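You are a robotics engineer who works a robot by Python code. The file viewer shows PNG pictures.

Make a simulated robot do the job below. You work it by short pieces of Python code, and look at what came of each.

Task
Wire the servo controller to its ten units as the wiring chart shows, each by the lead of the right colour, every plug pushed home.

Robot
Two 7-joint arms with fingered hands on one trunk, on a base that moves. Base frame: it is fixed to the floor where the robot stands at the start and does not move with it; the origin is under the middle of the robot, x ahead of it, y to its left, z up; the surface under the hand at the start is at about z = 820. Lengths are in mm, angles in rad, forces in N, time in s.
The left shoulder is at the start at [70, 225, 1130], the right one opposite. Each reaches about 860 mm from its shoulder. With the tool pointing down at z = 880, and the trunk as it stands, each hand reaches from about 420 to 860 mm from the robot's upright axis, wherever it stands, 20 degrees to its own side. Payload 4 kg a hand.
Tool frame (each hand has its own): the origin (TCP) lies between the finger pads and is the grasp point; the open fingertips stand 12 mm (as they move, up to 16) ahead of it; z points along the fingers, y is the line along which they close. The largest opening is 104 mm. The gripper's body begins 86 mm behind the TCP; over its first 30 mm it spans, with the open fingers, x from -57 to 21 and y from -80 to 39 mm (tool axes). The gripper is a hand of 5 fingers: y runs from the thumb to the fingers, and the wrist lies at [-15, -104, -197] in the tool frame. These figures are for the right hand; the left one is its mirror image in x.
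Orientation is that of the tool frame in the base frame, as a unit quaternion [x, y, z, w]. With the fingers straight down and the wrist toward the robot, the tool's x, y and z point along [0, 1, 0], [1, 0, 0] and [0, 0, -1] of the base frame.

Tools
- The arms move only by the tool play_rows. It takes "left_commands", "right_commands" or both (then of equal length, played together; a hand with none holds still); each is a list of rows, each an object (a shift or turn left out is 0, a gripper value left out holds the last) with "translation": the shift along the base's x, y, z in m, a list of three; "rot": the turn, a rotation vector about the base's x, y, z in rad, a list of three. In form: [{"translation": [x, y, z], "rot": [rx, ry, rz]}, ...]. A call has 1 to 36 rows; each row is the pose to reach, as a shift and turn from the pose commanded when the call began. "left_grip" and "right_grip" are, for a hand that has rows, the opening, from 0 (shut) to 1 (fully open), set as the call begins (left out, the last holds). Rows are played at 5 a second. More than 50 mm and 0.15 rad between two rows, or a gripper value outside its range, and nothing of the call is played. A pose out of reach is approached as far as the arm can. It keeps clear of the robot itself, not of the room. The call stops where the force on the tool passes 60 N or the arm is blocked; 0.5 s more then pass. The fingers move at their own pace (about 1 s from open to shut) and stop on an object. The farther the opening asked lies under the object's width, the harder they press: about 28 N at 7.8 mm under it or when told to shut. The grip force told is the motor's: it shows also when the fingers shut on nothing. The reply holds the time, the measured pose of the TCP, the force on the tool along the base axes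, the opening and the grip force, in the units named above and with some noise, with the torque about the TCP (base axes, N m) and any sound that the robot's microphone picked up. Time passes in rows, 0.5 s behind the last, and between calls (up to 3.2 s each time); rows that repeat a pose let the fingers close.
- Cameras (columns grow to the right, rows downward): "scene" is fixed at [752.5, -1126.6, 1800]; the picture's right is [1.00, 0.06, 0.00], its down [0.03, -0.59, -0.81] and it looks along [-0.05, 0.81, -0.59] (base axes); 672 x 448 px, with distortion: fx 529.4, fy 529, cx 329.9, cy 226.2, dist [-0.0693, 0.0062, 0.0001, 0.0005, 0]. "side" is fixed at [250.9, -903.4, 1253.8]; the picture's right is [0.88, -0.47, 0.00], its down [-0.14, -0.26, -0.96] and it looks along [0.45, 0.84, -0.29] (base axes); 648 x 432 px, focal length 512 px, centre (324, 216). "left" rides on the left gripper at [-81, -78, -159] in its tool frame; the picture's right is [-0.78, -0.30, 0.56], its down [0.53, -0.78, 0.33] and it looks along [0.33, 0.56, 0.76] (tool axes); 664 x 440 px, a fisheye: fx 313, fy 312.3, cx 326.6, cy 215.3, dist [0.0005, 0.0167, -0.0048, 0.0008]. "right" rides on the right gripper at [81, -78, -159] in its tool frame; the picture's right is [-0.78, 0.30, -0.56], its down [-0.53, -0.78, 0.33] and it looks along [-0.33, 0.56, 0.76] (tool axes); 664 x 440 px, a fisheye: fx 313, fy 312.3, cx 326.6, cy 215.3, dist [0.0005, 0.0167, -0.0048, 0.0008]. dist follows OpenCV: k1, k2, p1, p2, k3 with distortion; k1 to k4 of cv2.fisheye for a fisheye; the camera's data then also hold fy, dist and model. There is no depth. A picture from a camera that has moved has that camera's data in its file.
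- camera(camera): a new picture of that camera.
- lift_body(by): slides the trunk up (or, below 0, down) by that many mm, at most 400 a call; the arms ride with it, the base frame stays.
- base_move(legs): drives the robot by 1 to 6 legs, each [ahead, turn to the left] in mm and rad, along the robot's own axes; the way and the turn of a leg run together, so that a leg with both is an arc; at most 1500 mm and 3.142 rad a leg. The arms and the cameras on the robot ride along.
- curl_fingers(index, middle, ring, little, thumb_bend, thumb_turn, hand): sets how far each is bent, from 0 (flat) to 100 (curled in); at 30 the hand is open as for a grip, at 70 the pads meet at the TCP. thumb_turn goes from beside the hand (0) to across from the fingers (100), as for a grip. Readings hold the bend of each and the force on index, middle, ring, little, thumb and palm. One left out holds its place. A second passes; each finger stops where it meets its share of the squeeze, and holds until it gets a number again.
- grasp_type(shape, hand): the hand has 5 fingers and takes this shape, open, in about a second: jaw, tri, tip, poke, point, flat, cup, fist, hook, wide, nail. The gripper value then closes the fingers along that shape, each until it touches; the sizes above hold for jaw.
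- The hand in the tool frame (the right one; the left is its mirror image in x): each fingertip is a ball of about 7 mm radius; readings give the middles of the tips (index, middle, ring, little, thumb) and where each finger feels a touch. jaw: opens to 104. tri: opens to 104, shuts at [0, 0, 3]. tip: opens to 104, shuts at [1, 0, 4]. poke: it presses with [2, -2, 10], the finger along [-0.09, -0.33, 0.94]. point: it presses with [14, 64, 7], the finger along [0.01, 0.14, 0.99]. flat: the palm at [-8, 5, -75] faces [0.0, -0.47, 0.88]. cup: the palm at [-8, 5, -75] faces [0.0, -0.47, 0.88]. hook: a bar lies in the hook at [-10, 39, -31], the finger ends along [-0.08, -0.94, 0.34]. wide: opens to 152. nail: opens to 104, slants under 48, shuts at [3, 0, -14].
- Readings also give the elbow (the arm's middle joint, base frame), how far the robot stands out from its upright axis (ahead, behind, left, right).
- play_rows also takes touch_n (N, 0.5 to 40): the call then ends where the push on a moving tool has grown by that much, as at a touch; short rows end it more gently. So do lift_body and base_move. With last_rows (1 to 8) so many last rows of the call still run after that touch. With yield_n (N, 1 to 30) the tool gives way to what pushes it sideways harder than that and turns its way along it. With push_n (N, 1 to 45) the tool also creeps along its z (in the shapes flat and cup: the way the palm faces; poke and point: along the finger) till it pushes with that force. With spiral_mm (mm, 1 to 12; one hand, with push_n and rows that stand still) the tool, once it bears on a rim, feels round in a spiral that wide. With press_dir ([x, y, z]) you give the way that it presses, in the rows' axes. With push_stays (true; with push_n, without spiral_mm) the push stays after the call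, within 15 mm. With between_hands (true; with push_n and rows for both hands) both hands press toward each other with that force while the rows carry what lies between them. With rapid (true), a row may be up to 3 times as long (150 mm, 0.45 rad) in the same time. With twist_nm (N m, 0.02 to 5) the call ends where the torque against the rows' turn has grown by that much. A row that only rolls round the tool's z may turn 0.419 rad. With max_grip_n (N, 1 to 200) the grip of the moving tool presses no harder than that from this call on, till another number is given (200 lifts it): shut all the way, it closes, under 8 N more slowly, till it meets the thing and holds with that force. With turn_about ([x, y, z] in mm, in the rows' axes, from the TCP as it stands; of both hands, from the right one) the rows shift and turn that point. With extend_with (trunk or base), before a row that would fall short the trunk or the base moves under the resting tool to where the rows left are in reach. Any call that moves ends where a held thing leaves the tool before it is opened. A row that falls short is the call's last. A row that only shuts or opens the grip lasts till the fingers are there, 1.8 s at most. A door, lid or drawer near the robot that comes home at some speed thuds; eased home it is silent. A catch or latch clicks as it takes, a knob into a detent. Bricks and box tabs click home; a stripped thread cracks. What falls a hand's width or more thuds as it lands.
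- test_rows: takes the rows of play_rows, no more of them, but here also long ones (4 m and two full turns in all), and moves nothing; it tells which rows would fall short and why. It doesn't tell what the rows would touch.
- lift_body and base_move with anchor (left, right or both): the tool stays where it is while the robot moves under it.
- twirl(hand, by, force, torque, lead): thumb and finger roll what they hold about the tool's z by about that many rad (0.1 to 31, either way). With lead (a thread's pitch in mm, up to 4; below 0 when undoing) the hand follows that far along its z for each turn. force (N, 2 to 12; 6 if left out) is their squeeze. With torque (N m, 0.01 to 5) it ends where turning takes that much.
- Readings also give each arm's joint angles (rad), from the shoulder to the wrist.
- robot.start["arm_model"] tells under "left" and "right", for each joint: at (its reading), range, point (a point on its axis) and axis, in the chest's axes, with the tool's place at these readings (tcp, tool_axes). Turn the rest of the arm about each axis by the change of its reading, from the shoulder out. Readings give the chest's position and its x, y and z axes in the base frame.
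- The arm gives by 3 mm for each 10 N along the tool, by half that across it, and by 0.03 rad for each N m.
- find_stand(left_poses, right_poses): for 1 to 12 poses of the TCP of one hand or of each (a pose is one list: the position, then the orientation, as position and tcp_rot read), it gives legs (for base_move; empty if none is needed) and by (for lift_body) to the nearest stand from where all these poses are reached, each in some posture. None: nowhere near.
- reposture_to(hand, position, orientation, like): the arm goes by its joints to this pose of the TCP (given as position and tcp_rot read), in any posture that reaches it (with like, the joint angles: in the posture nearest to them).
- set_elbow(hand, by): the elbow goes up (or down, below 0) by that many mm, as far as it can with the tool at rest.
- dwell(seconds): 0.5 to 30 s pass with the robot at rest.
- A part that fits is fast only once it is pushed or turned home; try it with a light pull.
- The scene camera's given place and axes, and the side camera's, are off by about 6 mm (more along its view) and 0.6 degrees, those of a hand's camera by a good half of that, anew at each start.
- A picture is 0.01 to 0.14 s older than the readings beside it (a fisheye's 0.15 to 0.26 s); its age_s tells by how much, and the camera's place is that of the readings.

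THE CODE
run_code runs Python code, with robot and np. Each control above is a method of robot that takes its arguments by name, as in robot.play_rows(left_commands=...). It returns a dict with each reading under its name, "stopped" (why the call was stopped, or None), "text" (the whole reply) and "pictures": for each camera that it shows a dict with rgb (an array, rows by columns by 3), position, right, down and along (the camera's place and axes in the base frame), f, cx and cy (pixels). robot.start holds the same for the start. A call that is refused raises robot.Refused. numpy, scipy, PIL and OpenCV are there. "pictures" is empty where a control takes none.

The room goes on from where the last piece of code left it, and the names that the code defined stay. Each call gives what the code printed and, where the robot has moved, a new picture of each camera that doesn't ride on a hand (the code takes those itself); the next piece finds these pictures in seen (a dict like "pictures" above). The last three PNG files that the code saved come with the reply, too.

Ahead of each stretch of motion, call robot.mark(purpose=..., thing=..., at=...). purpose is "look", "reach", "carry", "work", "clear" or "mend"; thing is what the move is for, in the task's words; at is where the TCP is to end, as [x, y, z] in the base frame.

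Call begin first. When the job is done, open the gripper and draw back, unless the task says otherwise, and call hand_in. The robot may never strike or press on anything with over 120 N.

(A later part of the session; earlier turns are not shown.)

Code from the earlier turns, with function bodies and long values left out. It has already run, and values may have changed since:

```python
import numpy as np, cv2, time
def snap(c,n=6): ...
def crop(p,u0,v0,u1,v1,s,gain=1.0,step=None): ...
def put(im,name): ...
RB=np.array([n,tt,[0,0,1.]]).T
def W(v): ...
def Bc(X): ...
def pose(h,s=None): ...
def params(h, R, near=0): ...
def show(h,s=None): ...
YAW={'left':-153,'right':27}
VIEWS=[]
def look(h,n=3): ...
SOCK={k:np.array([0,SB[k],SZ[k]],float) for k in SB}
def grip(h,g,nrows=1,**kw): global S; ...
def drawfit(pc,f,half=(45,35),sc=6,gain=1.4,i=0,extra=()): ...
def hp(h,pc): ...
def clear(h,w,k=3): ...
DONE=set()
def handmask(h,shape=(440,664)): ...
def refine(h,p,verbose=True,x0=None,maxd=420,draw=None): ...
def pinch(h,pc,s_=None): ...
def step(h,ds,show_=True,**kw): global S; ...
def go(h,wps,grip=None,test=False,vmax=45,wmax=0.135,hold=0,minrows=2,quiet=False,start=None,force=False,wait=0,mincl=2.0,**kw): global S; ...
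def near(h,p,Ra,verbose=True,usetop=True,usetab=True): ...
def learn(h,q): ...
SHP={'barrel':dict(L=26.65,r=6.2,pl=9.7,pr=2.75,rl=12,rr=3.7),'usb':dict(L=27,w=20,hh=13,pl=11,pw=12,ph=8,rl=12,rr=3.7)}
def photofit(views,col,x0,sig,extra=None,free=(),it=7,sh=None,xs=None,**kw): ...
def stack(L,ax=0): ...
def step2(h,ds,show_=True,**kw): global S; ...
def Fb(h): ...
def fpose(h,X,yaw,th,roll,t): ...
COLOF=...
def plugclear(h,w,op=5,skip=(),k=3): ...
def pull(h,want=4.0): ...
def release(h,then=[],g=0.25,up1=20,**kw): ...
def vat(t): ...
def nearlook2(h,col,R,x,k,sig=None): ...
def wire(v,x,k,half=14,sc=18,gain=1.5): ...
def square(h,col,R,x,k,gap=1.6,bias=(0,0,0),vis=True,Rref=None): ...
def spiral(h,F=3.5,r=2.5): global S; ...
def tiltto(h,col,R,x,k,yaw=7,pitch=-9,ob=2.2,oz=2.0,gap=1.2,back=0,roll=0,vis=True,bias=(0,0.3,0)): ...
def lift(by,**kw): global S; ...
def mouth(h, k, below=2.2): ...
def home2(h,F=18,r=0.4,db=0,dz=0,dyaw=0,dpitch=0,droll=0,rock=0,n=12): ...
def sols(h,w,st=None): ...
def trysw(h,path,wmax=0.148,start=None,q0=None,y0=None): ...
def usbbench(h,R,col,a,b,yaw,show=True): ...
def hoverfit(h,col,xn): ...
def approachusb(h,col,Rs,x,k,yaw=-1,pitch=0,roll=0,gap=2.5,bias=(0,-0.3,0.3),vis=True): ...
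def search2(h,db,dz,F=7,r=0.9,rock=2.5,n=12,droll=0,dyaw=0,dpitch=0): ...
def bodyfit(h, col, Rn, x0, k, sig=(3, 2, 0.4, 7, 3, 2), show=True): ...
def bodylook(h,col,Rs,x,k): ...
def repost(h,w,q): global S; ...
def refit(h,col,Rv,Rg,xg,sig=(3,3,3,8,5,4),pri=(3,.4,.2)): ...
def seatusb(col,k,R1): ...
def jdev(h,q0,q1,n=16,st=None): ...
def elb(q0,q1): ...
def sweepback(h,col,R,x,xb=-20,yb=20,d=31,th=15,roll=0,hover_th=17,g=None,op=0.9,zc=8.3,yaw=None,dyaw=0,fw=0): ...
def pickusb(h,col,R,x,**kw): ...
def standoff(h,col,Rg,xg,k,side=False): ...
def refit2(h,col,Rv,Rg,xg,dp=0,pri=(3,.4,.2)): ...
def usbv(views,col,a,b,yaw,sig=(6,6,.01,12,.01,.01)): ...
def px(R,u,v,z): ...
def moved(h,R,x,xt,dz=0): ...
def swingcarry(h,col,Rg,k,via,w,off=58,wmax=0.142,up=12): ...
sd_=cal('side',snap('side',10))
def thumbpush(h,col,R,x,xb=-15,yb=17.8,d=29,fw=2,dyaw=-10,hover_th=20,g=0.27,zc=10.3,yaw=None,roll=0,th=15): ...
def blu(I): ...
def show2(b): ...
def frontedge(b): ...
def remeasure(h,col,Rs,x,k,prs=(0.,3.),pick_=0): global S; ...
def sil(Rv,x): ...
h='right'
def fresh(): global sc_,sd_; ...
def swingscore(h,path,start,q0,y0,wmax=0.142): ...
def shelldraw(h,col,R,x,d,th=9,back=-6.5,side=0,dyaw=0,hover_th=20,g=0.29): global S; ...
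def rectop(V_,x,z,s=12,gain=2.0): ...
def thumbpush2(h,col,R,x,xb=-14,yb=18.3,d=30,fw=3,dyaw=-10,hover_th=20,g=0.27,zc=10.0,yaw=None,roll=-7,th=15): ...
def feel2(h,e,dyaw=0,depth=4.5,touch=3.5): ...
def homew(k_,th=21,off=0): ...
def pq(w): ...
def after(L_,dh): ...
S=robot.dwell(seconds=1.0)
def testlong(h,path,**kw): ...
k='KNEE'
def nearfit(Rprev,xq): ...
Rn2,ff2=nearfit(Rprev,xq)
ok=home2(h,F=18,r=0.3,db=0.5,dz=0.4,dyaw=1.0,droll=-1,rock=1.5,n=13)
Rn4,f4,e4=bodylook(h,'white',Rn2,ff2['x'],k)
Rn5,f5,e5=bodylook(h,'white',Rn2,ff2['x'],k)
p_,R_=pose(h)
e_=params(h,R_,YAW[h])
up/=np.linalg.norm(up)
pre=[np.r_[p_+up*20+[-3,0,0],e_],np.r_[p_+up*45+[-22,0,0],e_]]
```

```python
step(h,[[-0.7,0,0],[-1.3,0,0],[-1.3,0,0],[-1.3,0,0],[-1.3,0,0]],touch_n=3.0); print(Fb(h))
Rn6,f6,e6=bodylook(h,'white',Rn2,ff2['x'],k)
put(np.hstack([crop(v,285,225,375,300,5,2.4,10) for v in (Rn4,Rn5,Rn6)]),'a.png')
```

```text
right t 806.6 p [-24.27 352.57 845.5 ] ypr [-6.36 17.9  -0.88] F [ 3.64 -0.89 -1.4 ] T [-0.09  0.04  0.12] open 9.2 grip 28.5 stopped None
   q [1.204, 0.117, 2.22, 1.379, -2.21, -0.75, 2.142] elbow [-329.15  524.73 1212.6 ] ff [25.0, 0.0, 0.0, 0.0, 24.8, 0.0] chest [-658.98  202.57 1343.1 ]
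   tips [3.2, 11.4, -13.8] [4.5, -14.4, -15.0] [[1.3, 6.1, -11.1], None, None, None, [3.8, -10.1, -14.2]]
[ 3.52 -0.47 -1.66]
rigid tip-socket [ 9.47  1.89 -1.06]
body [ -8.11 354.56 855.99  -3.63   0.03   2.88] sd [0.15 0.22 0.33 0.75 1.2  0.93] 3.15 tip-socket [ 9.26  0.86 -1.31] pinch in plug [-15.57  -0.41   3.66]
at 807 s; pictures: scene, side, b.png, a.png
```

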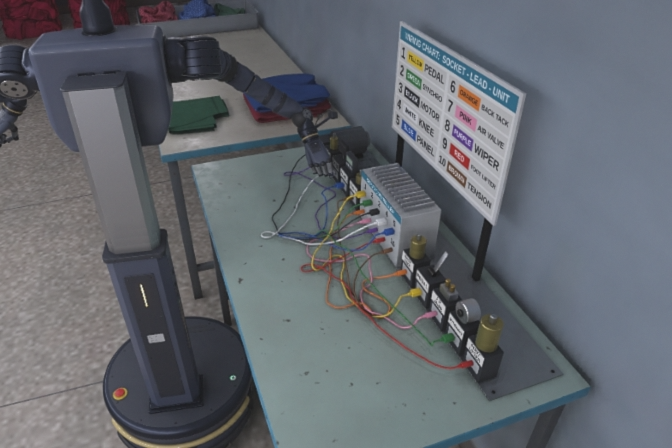

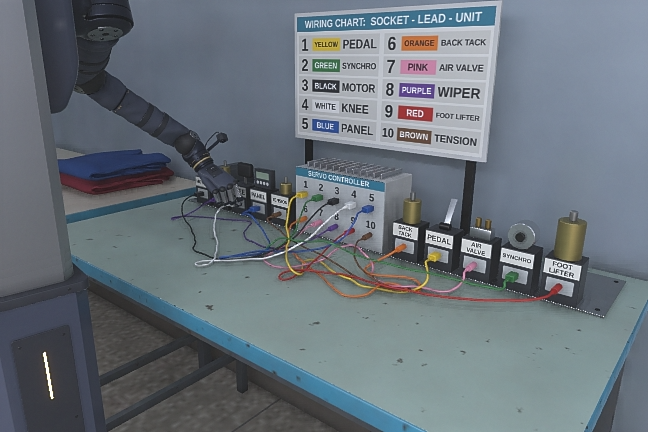

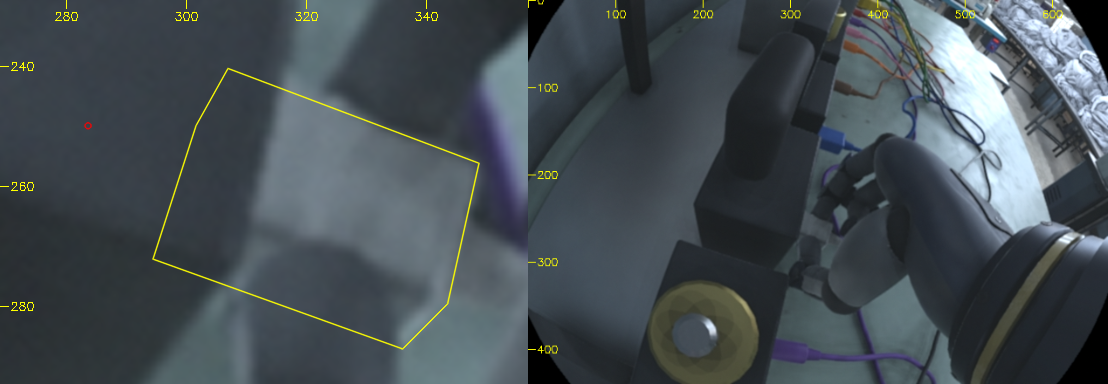

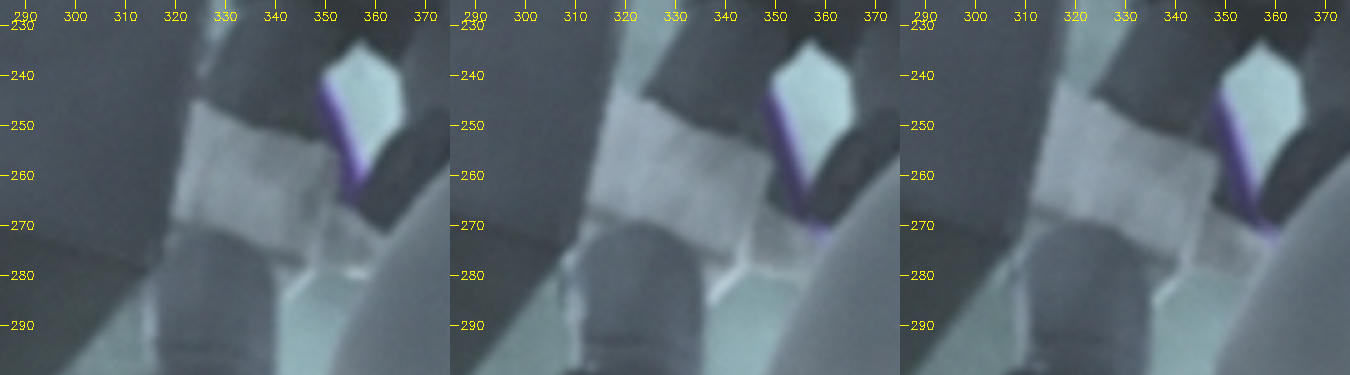

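```python
DONE.add('KNEE')
endw=np.array([-118,335,925,8,23,0.])
robot.mark(purpose='clear',thing='white plug in KNEE',at=W(endw[:3]).tolist())
release(h,then=[endw],g=0.29,hold=1)
P=look(h,8); R1=refine(h,P); R1['h']=h
f_=seatusb('white','KNEE',R1); f2_=seatusb('blue','PANEL',R1)
put(stack([drawfit(R1,f_,(50,36),7,gain=2.0),drawfit(R1,f2_,(40,36),7,gain=2.0)],1),'a.png'); put(crop(R1,0,0,664,440,2,1.4,100),'b.png')
```

```text
right t 809.8 p [-117.97  336.82  926.  ] ypr [ 7.63 22.81 -0.15] F [ 0.09  0.72 -0.3 ] T [ 0.01  0.02 -0.01] open 30.4 grip 0.0 stopped None
   q [1.583, -0.056, 2.489, 2.033, -2.351, -0.131, 2.04] elbow [-384.34  564.66 1333.4 ] ff [0.0, 0.0, 0.0, 0.0, 0.0, 0.1] chest [-659.74  202.56 1342.7 ]
refine n 336 ['KNEE', 'MOTOR', 'PANEL', 'TENSION', 'WIPER', 'ctrl'] [ 2.44  0.44 -1.81] [-0.12  0.01 -0.02] sd [0.27 0.28 0.2 ] med 0.1 bias [-0.03  0.  ]
seat white KNEE gap 0.13 [-2.77 -1.29 -1.22] 3.43
seat blue PANEL gap 0.76 [ 0.62 -0.75 -0.93] 2.8
at 810 s; pictures: scene, side, a.png, b.png
```

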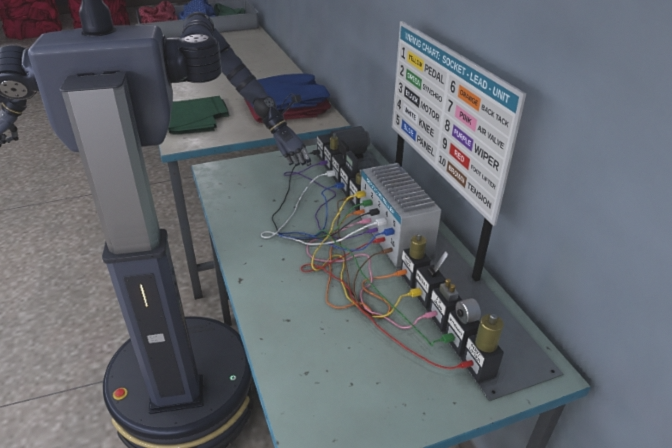

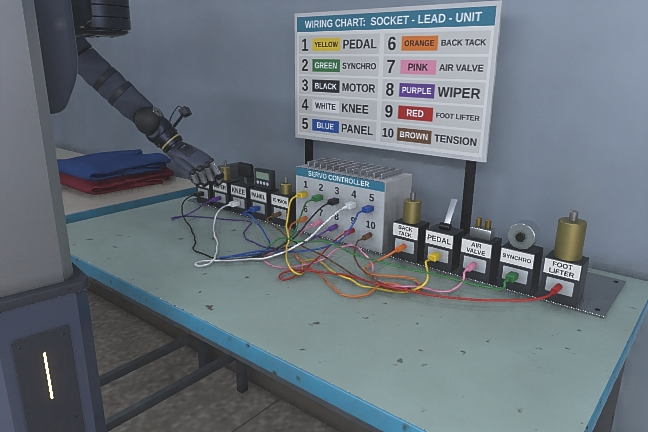

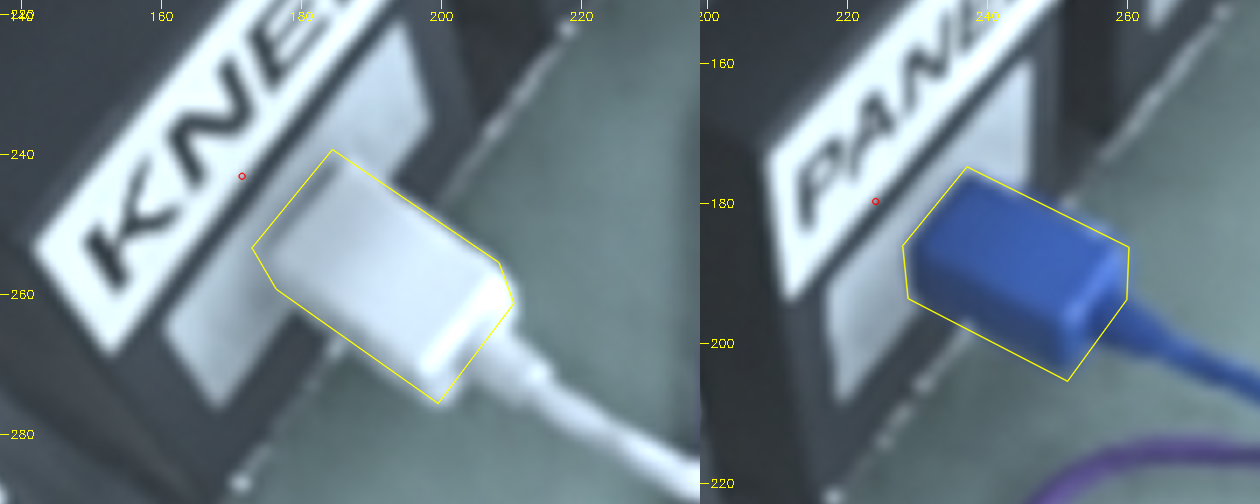

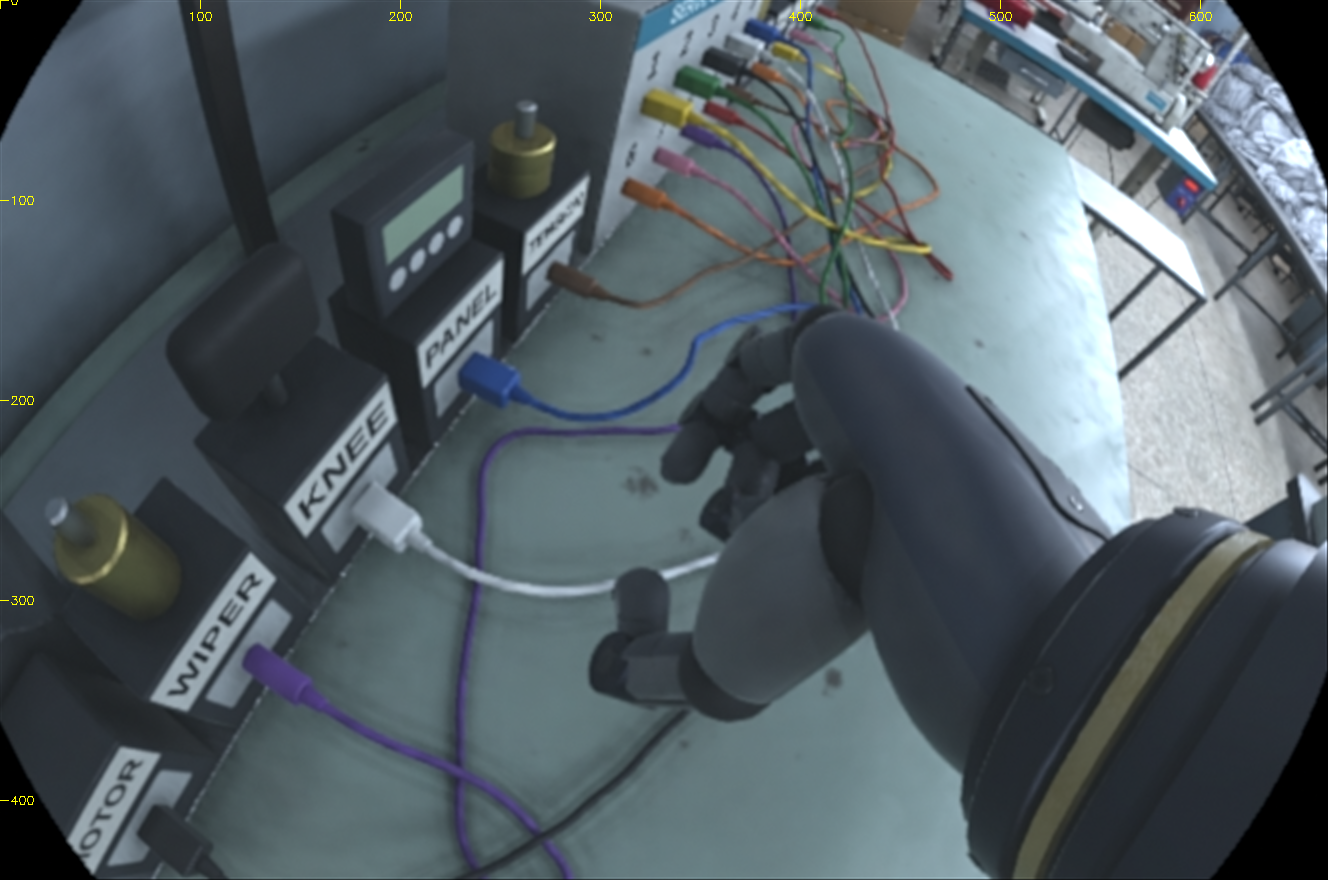

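```python
R1['rgb']=snap(h,12)['rgb']
L=[rectop(R1,np.r_[SOCK[k_]-[0.6,0,0],0,0,0],SOCK[k_][2]+6.2,s=9,gain=1.7) for k_ in ('KNEE','PANEL','MOTOR')]
put(np.hstack(L),'a.png')
fresh()
put(np.vstack([crop(sd_,185,160,600,320,3.4,1.15,50)]),'b.png')
put(stack([crop(sd_,285,0,505,165,4,1.0,50),crop(R1,300,0,430,120,5.5,1.5,50)],1),'c.png')
print(sorted(DONE),len(DONE))
```

```text
['1', '10', '2', '3', '4', '5', '6', '7', '8', '9', 'AIR', 'BACK', 'FOOT', 'KNEE', 'MOTOR', 'PANEL', 'PEDAL', 'SYNCHRO', 'TENSION', 'WIPER'] 20
at 810 s; pictures: a.png, b.png, c.png
```

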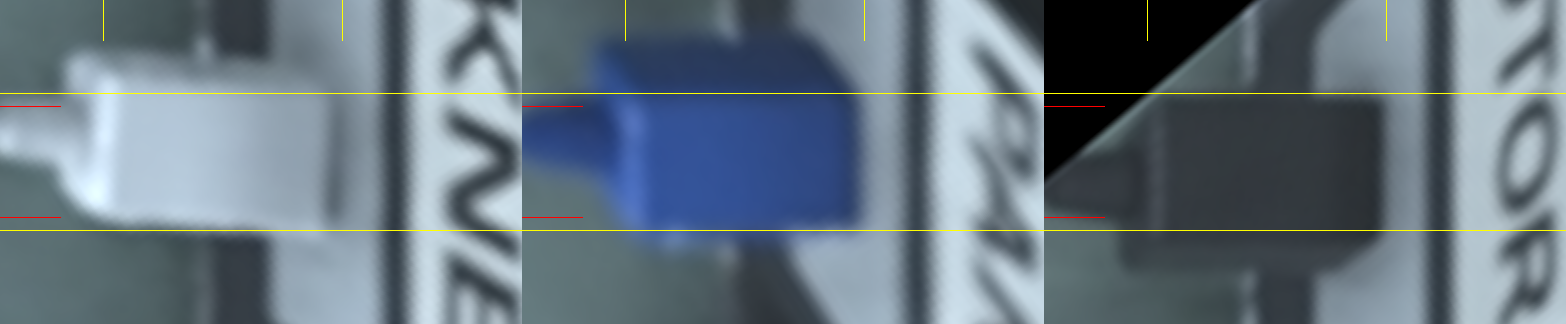

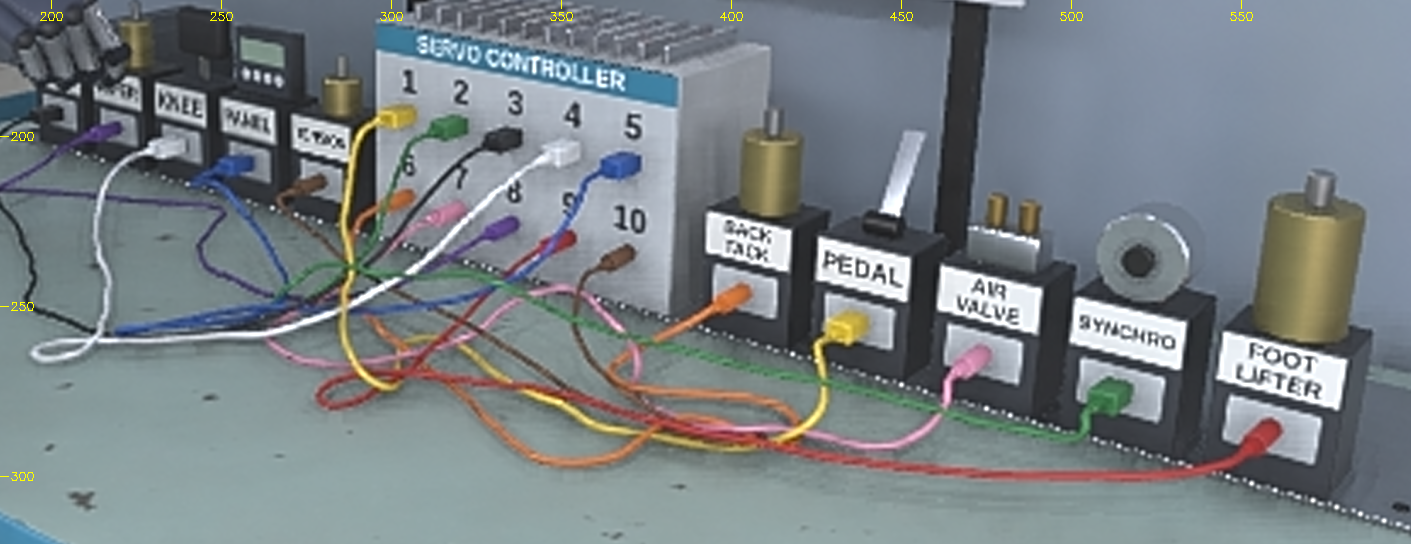

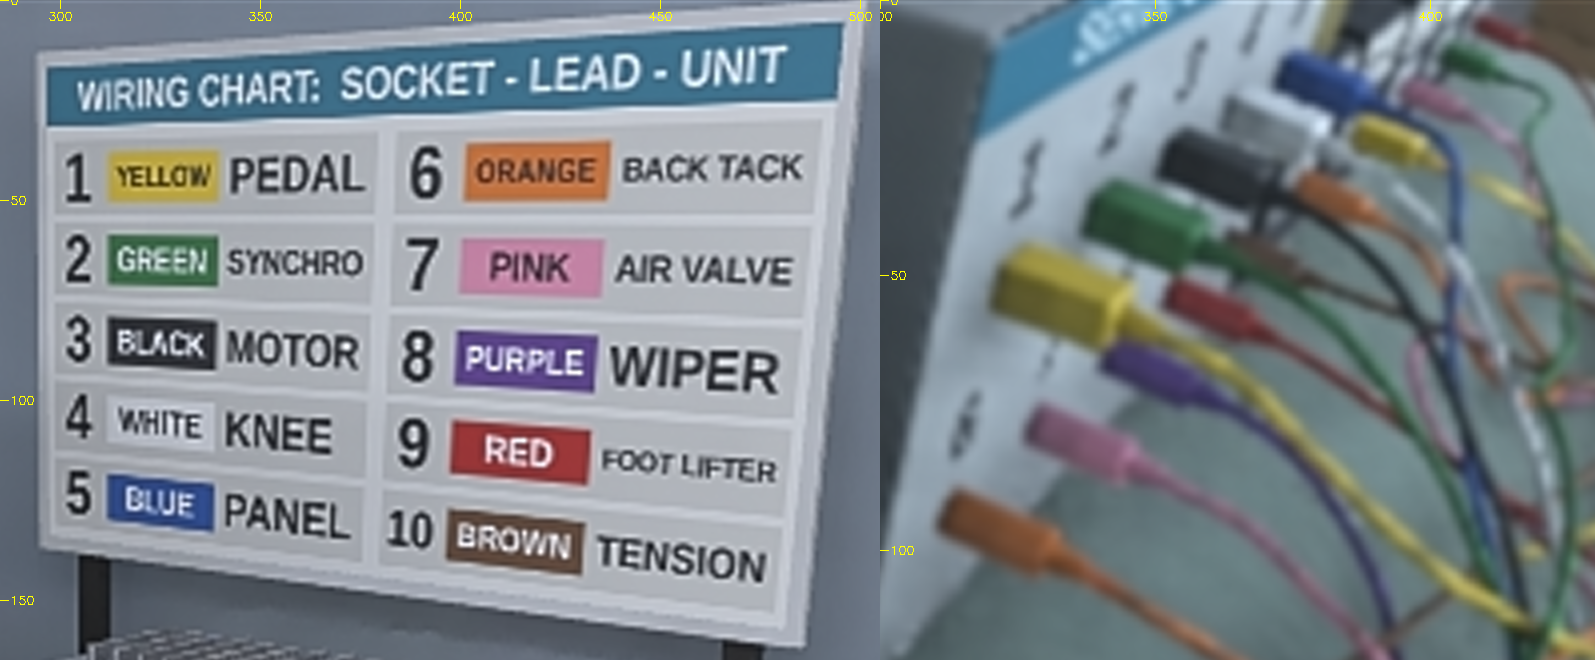

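```python
xk=np.r_[SOCK['KNEE']-[0.6,0,0],0,0,0]
L=[rectop(v,xk,SOCK['KNEE'][2]+6.2,s=12,gain=g_) for v,g_ in ((Rn4,2.6),(Rn5,2.6),(Rn6,2.6),(R1,1.7))]
put(np.vstack([np.hstack(L[:2]),np.hstack(L[2:])]),'a.png')
for sig in ([3,.3,.3,1,1,1],[3,1,.5,6,3,2]):
    for c_,k_ in (('white','KNEE'),('blue','PANEL')):
        y=np.r_[SOCK[k_]-[1,0,0],0,0,0]; x0=y.copy()
        for _ in range(3): f_=photofit([(R1,handmask(h))],c_,x0,sig,xs=y,sh=dict(SHP['usb'],pl=0.3),xmin=-32,it=7); y=f_['x']
        print(c_,(y[:3]-SOCK[k_]).round(2),y[3:].round(1),round(f_['rms'],2))
        if c_=='white': fw_=f_
put(fw_['V'][0].pic(8,1.7),'b.png')
```

```text
white [ 0.12 -0.02  0.25] [-2.5 -0.3 -1.4] 3.45
blue [-0.62 -0.13 -0.26] [ 0.7 -0.7 -0.6] 2.76
white [-0.84 -0.53  0.33] [-4.9 -3.6 -1.6] 3.36
blue [-0.5  -0.46 -0.73] [ 0.4 -1.5 -1.4] 2.67
at 810 s; pictures: a.png, b.png
```

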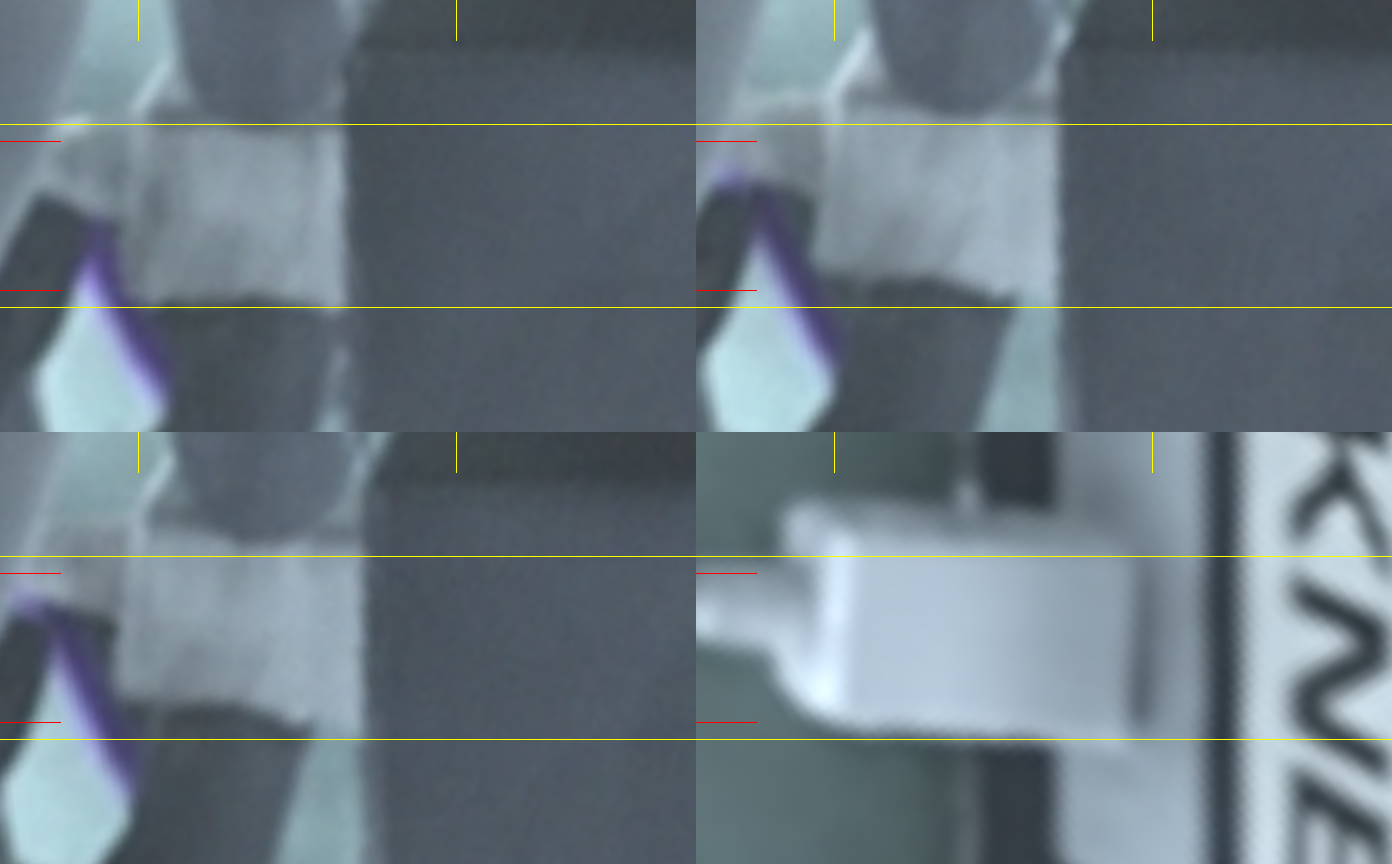

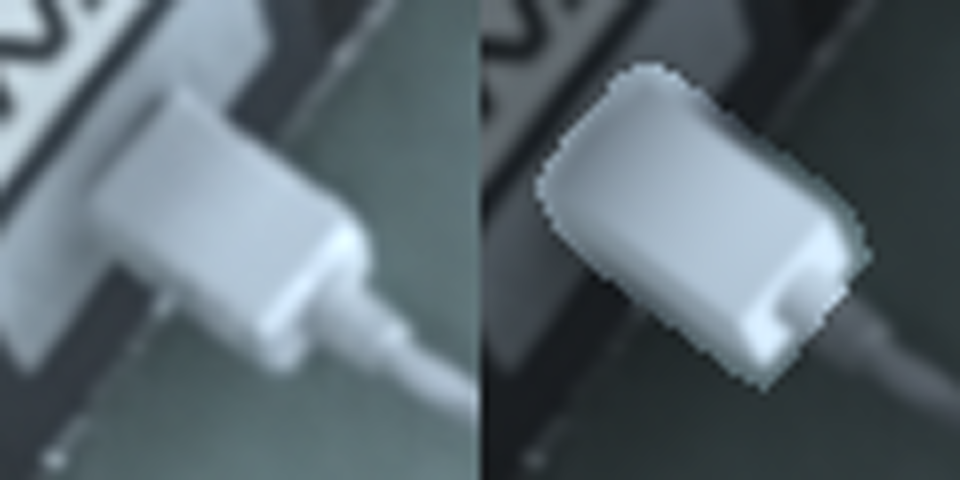

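```python
cands=[(i,Bc(v['S']['right_position']).round(),v['S']['clock']) for i,v in enumerate(VIEWS) if v.get('h')=='right' and v['S']['clock']>630 and v['S']['right_grip_force']<1 and Bc(v['S']['right_position'])[0]>-140]
print(cands)
ims=[]
for i,p0,c0 in cands:
    ks={638:['PANEL'],682:['1','2','3','4','5'],726:['SYNCHRO','PEDAL'],776:['MOTOR']}.get(int(c0),[])
    if not ks: continue
    Rv=refine(h,VIEWS[i],verbose=False)
    for k_ in ks:
        c_=COLOF[k_]; y=np.r_[SOCK[k_]-[1,0,0],0,0,0]; x0=y.copy()
        for _ in range(3): f_=photofit([(Rv,handmask(h))],c_,x0,[3,1,.5,6,3,2],xs=y,sh=dict(SHP['usb'],pl=0.3),xmin=-32,it=7); y=f_['x']
        print(k_,c_,(y[:3]-SOCK[k_]).round(2),y[3:].round(1),round(f_['rms'],2))
        ims.append(rectop(Rv,np.r_[SOCK[k_]-[0.6,0,0],0,0,0],SOCK[k_][2]+6.2,s=8,gain=1.7))
ims.append(rectop(R1,xk,SOCK['KNEE'][2]+6.2,s=8,gain=1.7))
while len(ims)%3: ims.append(ims[0]*0)
put(np.vstack([np.hstack(ims[i:i+3]) for i in range(0,len(ims),3)]),'a.png')
```

```text
[(182, array([-113.,  249.,  926.]), 638.6), (193, array([-138.,  111.,  987.]), 682.1), (206, array([-122., -411.,  930.]), 726.2), (223, array([-118.,  488.,  916.]), 776.2), (235, array([-118.,  337.,  926.]), 809.8)]
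PANEL blue [-0.13 -0.21 -0.71] [-1.   1.6  0. ] 2.41
1 yellow [-1.32 -0.22  0.12] [-0.2 -4.6  0.6] 3.97
2 green [-0.64 -1.03 -0.85] [ 0.3 -2.1 -0.2] 2.3
3 black [-0.17 -1.13 -1.07] [2.1 1.4 0.8] 2.91
4 white [-0.35 -0.4   0.32] [ 2.1  4.8 -1.4] 2.91
5 blue [-0.63 -0.12 -0.02] [-0.7  1.   2.5] 3.99
SYNCHRO green [-0.61 -0.19 -0.68] [-1.4 -3.  -1.6] 2.49
PEDAL yellow [-0.45 -0.11  0.23] [-2.   5.9 -1. ] 4.88
MOTOR black [ 0.49 -0.52 -0.98] [0.2 7.7 0.3] 1.61
at 810 s; pictures: a.png
```

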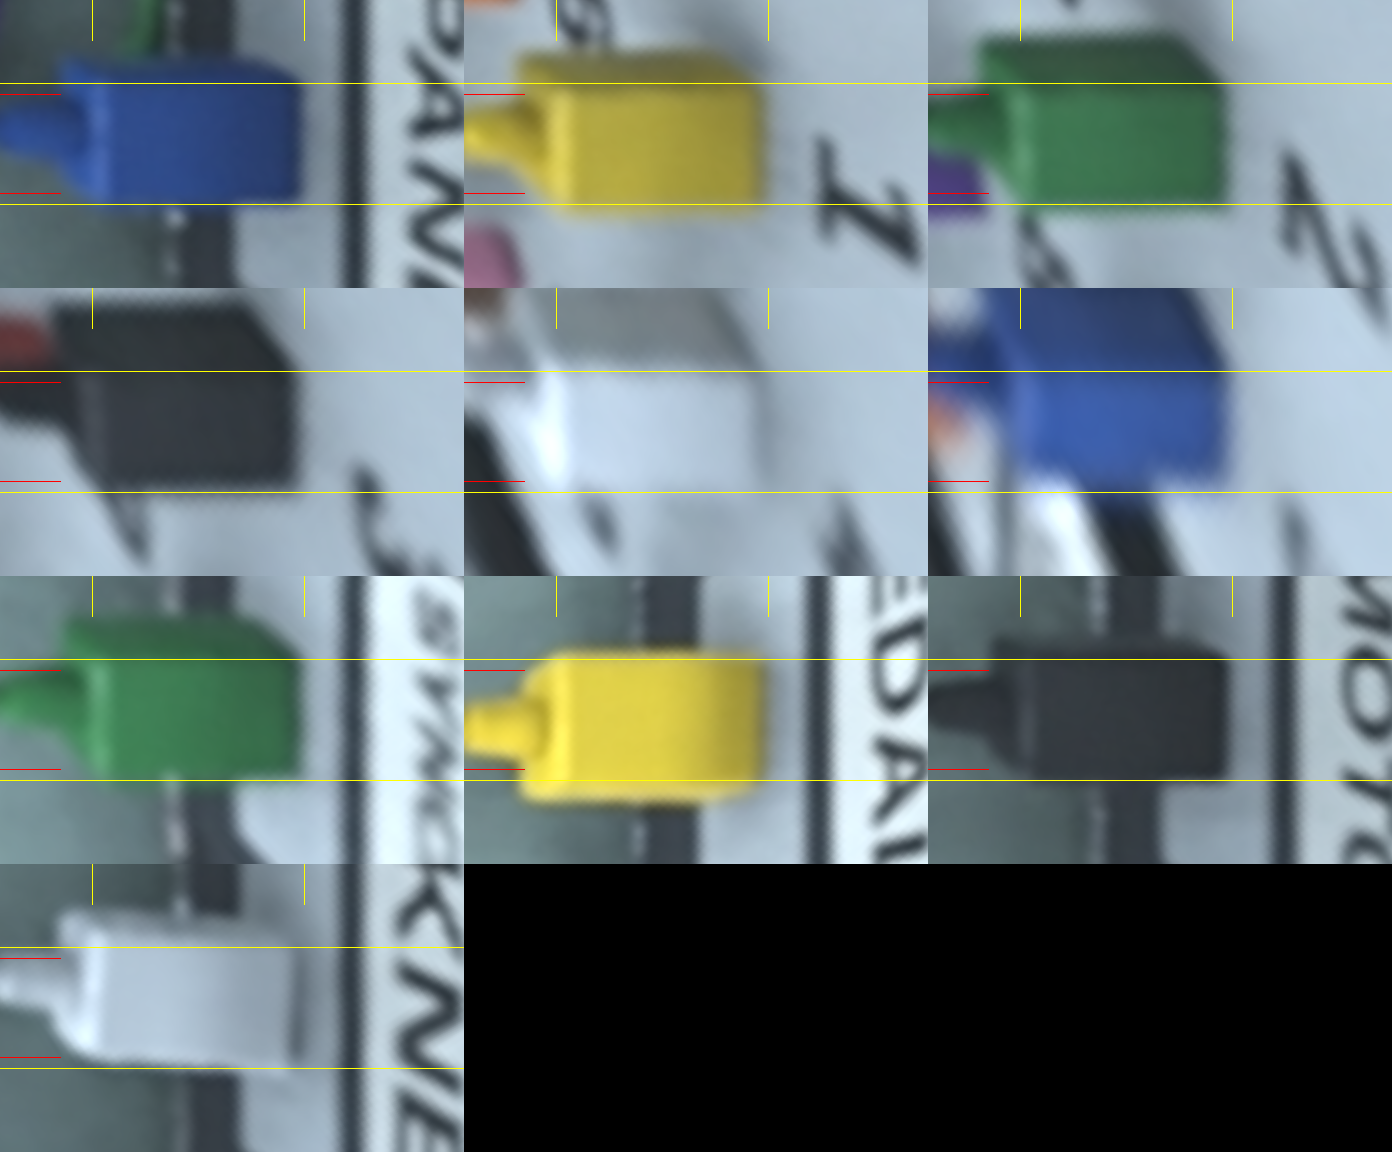

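```python
DONE.discard('KNEE')
tP=np.array([3.0,-1.3,-13.6]); cP=SOCK['KNEE']+[-18.8,1.0,2.1]
wP=fpose(h,cP,0,21,0,tP); print(wP,clear(h,wP,3),plugclear(h,wP,30))
R1['S']=P['S']; st=hp(h,R1); w_pre=wP+[-20,0,24,0,0,0]
trysw(h,[w_pre,wP+[-3,0,12,0,0,0],wP,wP+[6,0,0,0,0,0]])
robot.mark(purpose='mend',thing='skew white plug in KNEE',at=W(wP[:3]).tolist())
go(h,[w_pre],start=st,vmax=25,hold=2)
P=look(h,5); Rs=refine(h,P); Rs['S']=P['S']; print(hp(h,Rs)[0],w_pre)
put(stack([rectop(Rs,xk,SOCK['KNEE'][2]+6.2,s=12,gain=1.9),crop(Rs,0,0,664,440,1,1.3,100)],1),'a.png')
```

```text
[-22.12 352.64 845.64   0.    21.     0.  ] [(12.0, 'thIP', 'KNEE'), (12.5, 'tipT', 'KNEE'), (12.7, 'thIP', 'WIPER')] [(19.6, 'tIP', 'WIPER'), (26.3, 'iDIP', 'PANEL'), (30.0, 'iPIP', 'PANEL')]
5 [1.43 0.37 0.11 0.56 0.48 1.49 0.82] err 0 end [ 1.27  0.15  2.34  1.45 -2.38 -0.52  2.18] clr (6.4, 'thIP', 'KNEE') dq 0.19 every row is in reach
right t 811.5 p [-45.23 350.28 869.8 ] ypr [ 0.25 21.17 -0.  ] F [-0.4  0.6  0. ] T [-0.    0.02  0.01] open 30.4 grip 0.0 stopped None
   q [1.379, 0.087, 2.361, 1.623, -2.388, -0.445, 2.152] elbow [-334.88  545.52 1265.8 ] ff [0.0, 0.0, 0.0, 0.0, 0.0, 0.0] chest [-662.23  200.8  1341.1 ]
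refine n 59 ['KNEE', 'WIPER'] [ 2.6   0.77 -2.8 ] [ 0.05 -0.06  0.09] sd [0.26 0.31 0.69] med 0.22 bias [-0.1   0.75]
[-41.77 349.73 869.33] [-42.12 352.64 869.64   0.    21.     0.  ]
at 812 s; pictures: scene, side, a.png
```

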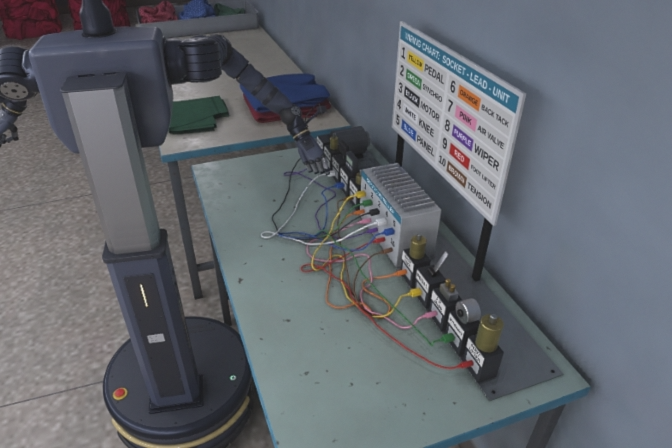

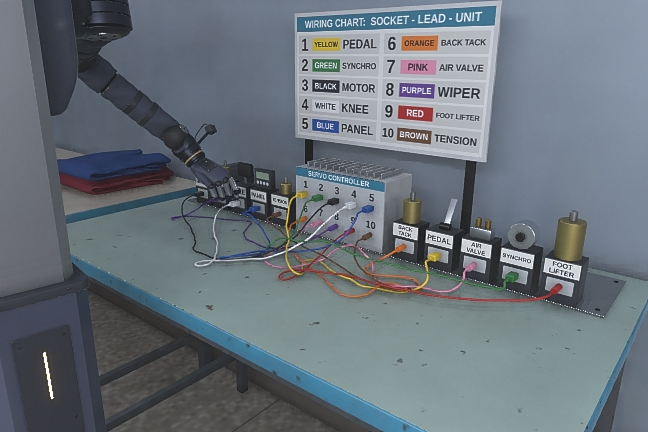

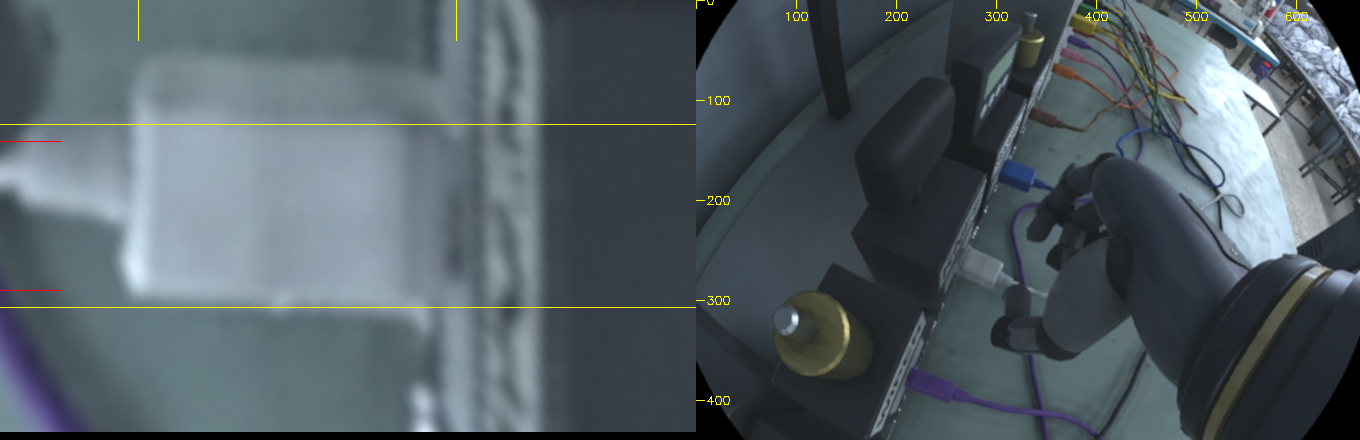

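```python
learn(h,Rs)
go(h,[wP+[-4,0,11,0,0,0],wP],start=hp(h,Rs),vmax=9,hold=3,touch_n=3)
P=look(h,5); Rq=near(h,P,Rs); Rq['S']=P['S']; print(hp(h,Rq)[0],wP[:3],'pinch-socket',pinch(h,Rq)-SOCK['KNEE'],S[h+'_fingertips'][0],S[h+'_fingertips'][4],S.get(h+'_touch'))
put(stack([rectop(Rq,xk,SOCK['KNEE'][2]+6.2,s=12,gain=2.4),crop(Rq,240,180,420,340,2.7,2.0,20)],1),'a.png')
```

```text
{'KNEEl': -0.5, 'KNEEr': -0.6, 'PANELl': -0.2, 'PANELr': -0.4, 'TENSIONl': 0.4, 'WIPERr': -0.9}
right t 813.8 p [-25.22 352.65 846.7 ] ypr [-0.08 20.97  0.22] F [-0.37  0.16 -0.1 ] T [0.02 0.   0.01] open 30.4 grip 0.0 stopped None
   q [1.267, 0.12, 2.332, 1.47, -2.337, -0.518, 2.164] elbow [-327.86  528.53 1235.3 ] ff [0.1, 0.1, 0.0, 0.0, 0.0, 0.0] chest [-660.21  201.46 1345.4 ]
near [ 1.45  0.4  -3.62] [ 0.04 -0.04  0.02] sd [0.17 0.17 0.25] {'KNEEf': 0.13, 'KNEEl': -0.11, 'KNEEr': 0.04, 'PANELf': 0.15, 'PANELl': -0.4, 'PANELr': 0.14, 'TENSIONf': 0.11, 'TENSIONl': -0.37, 'WIPERf': -0.13, 'WIPERr': 0.25} table 9 0.62
[-23.98 351.92 844.07] [-22.12 352.64 845.64] pinch-socket [-21.6   -0.72   0.93] [2.1, 22.0, -13.7] [2.4, -22.7, -14.9] None
at 814 s; pictures: scene, side, a.png
```

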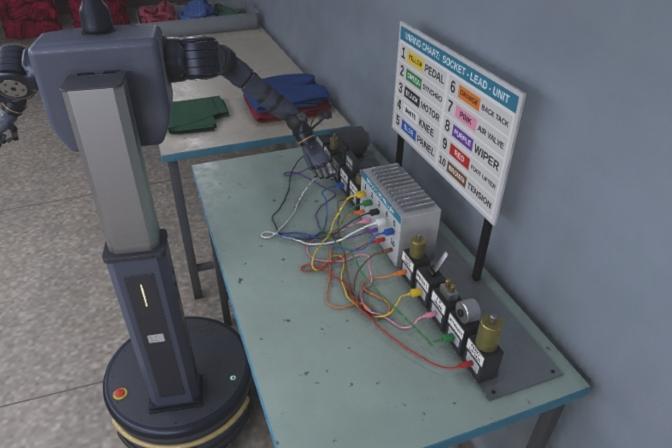

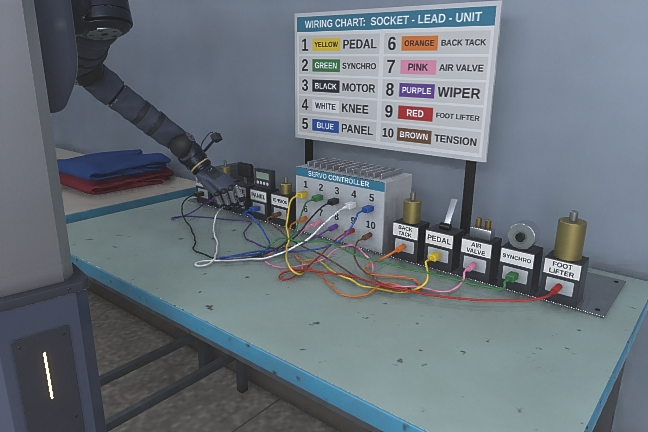

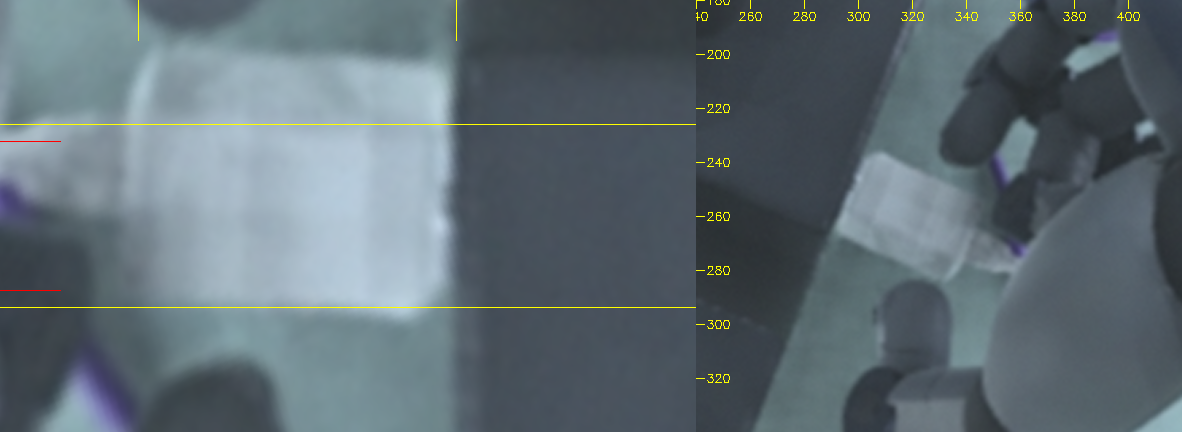

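```python
d_=(RB@np.array([1.8,0.5,1.5])/1000).tolist()
S=robot.play_rows(right_commands=[dict(translation=d_)]*6,right_grip=0.0,max_grip_n=6); show(h)
print([l for l in S['text'].split('\n') if 'heard' in l],S[h+'_fingertips'][0],S[h+'_fingertips'][4],S.get(h+'_touch'))
grip(h,0.0,nrows=5,max_grip_n=200); print([l for l in S['text'].split('\n') if 'heard' in l])
P=look(h,5); Rq=near(h,P,Rs); Rq['S']=P['S']; print('pinch-socket',pinch(h,Rq)-SOCK['KNEE']); mouth(h,'KNEE')
put(stack([rectop(Rq,xk,SOCK['KNEE'][2]+6.2,s=12,gain=2.4),crop(Rq,240,180,420,340,2.7,2.0,20)],1),'a.png')
```

```text
right t 815.5 p [-23.72 352.34 848.1 ] ypr [-0.08 20.97  0.22] F [-1.82 -0.97 -0.1 ] T [-0.04 -0.   -0.01] open 12.6 grip 5.7 stopped None
   q [1.269, 0.122, 2.328, 1.466, -2.337, -0.522, 2.164] elbow [-325.89  532.15 1234.3 ] ff [6.9, 0.0, 0.0, 0.0, 6.2, 0.0] chest [-660.43  201.45 1345.4 ]
[] [2.6, 12.8, -13.1] [2.9, -15.3, -14.1] [[1.3, 8.0, -10.2], None, None, None, [1.6, -9.2, -14.1]]
right t 816.6 p [-23.41 352.31 848.6 ] ypr [-0.08 21.08  0.2 ] F [-1.36 -1.92  0.3 ] T [ 0.03 -0.04 -0.01] open 9.7 grip 28.0 stopped None
   q [1.269, 0.122, 2.328, 1.468, -2.337, -0.52, 2.162] elbow [-327.09  530.59 1234.5 ] ff [25.9, 0.0, 0.1, 0.0, 24.3, 0.1] chest [-660.46  201.13 1345.4 ]
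   tips [2.8, 12.4, -11.7] [2.0, -13.2, -14.1] [[-0.1, 8.0, -8.2], None, None, None, [-1.0, -8.8, -9.8]]
[]
near [ 2.12 -0.1  -3.72] [-0.01  0.01  0.07] sd [0.18 0.17 0.24] {'KNEEf': 0.13, 'KNEEl': -0.08, 'KNEEr': -0.02, 'PANELf': 0.14, 'PANELl': -0.36, 'PANELr': -0.05, 'TENSIONf': 0.07, 'WIPERf': -0.14, 'WIPERr': 0.23} table 9 0.76
pinch-socket [-19.57  -0.44   1.25]
   F [-0.94 -1.24  0.11] mouth moment [ 12. -31.  12.] (+b: socket wants nose down; +z: wants nose left)
at 817 s; pictures: scene, side, a.png
```

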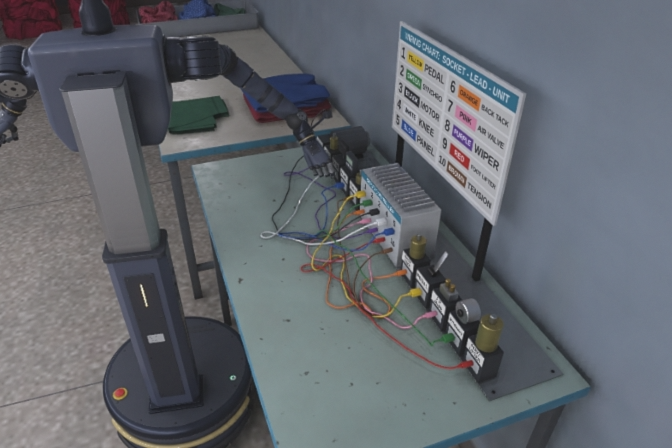

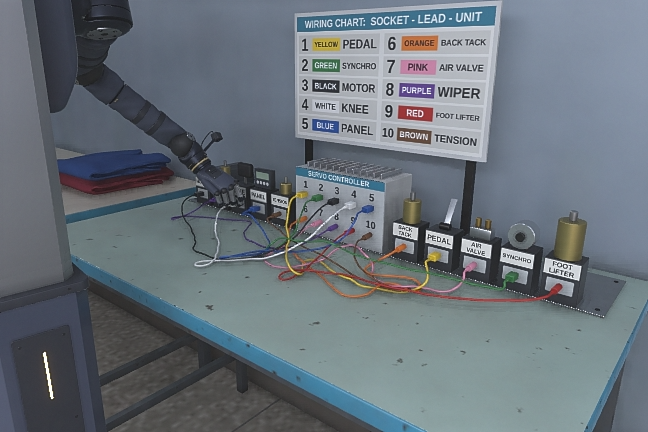

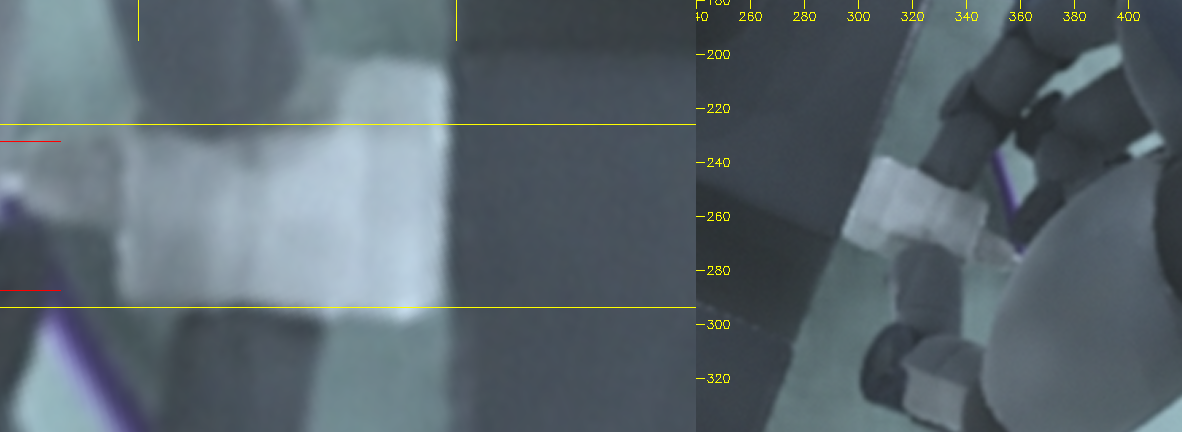

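```python
step2(h,[[0,-0.25,0],[0,-0.5,0]]+[[0,-0.5,0]]*7,push_n=18,press_dir=(RB@[1,0,0]).tolist()); print('snap','snap' in S['text'])
P=look(h,5); Rq2=near(h,P,Rs); Rq2['S']=P['S']; print('pinch-socket',pinch(h,Rq2)-SOCK['KNEE']); mouth(h,'KNEE')
put(np.hstack([rectop(v,xk,SOCK['KNEE'][2]+6.2,s=12,gain=2.4) for v in (Rq,Rq2)]),'a.png')
```

```text
right t 818.6 p [-21.68 351.26 847.8 ] ypr [-0.46 20.58  0.13] F [-17.01  -1.69  -0.5 ] T [ 0.04 -0.15 -0.05] open 9.8 grip 28.5 stopped None
   q [1.26, 0.136, 2.32, 1.443, -2.334, -0.543, 2.155] elbow [-322.26  526.37 1232.2 ] ff [28.8, 0.1, 0.1, 0.0, 26.8, 0.0] chest [-664.14  201.17 1344.8 ]
   tips [2.8, 12.4, -11.7] [1.2, -14.2, -14.4] [[-1.1, 7.3, -7.9], None, None, None, [-2.1, -8.6, -10.3]]
snap False
near [ 0.83  0.46 -3.58] [ 0.02 -0.05  0.  ] sd [0.18 0.17 0.24] {'KNEEf': 0.16, 'KNEEl': -0.22, 'KNEEr': 0.06, 'PANELf': 0.16, 'PANELl': -0.15, 'PANELr': 0.23, 'TENSIONf': 0.11, 'TENSIONl': -0.2, 'WIPERf': -0.17, 'WIPERr': 0.11} table 8 0.77
pinch-socket [-17.45  -0.7    1.02]
   F [-16.15  -2.02   0.13] mouth moment [ 14.  30. -31.] (+b: socket wants nose down; +z: wants nose left)
at 819 s; pictures: scene, side, a.png
```

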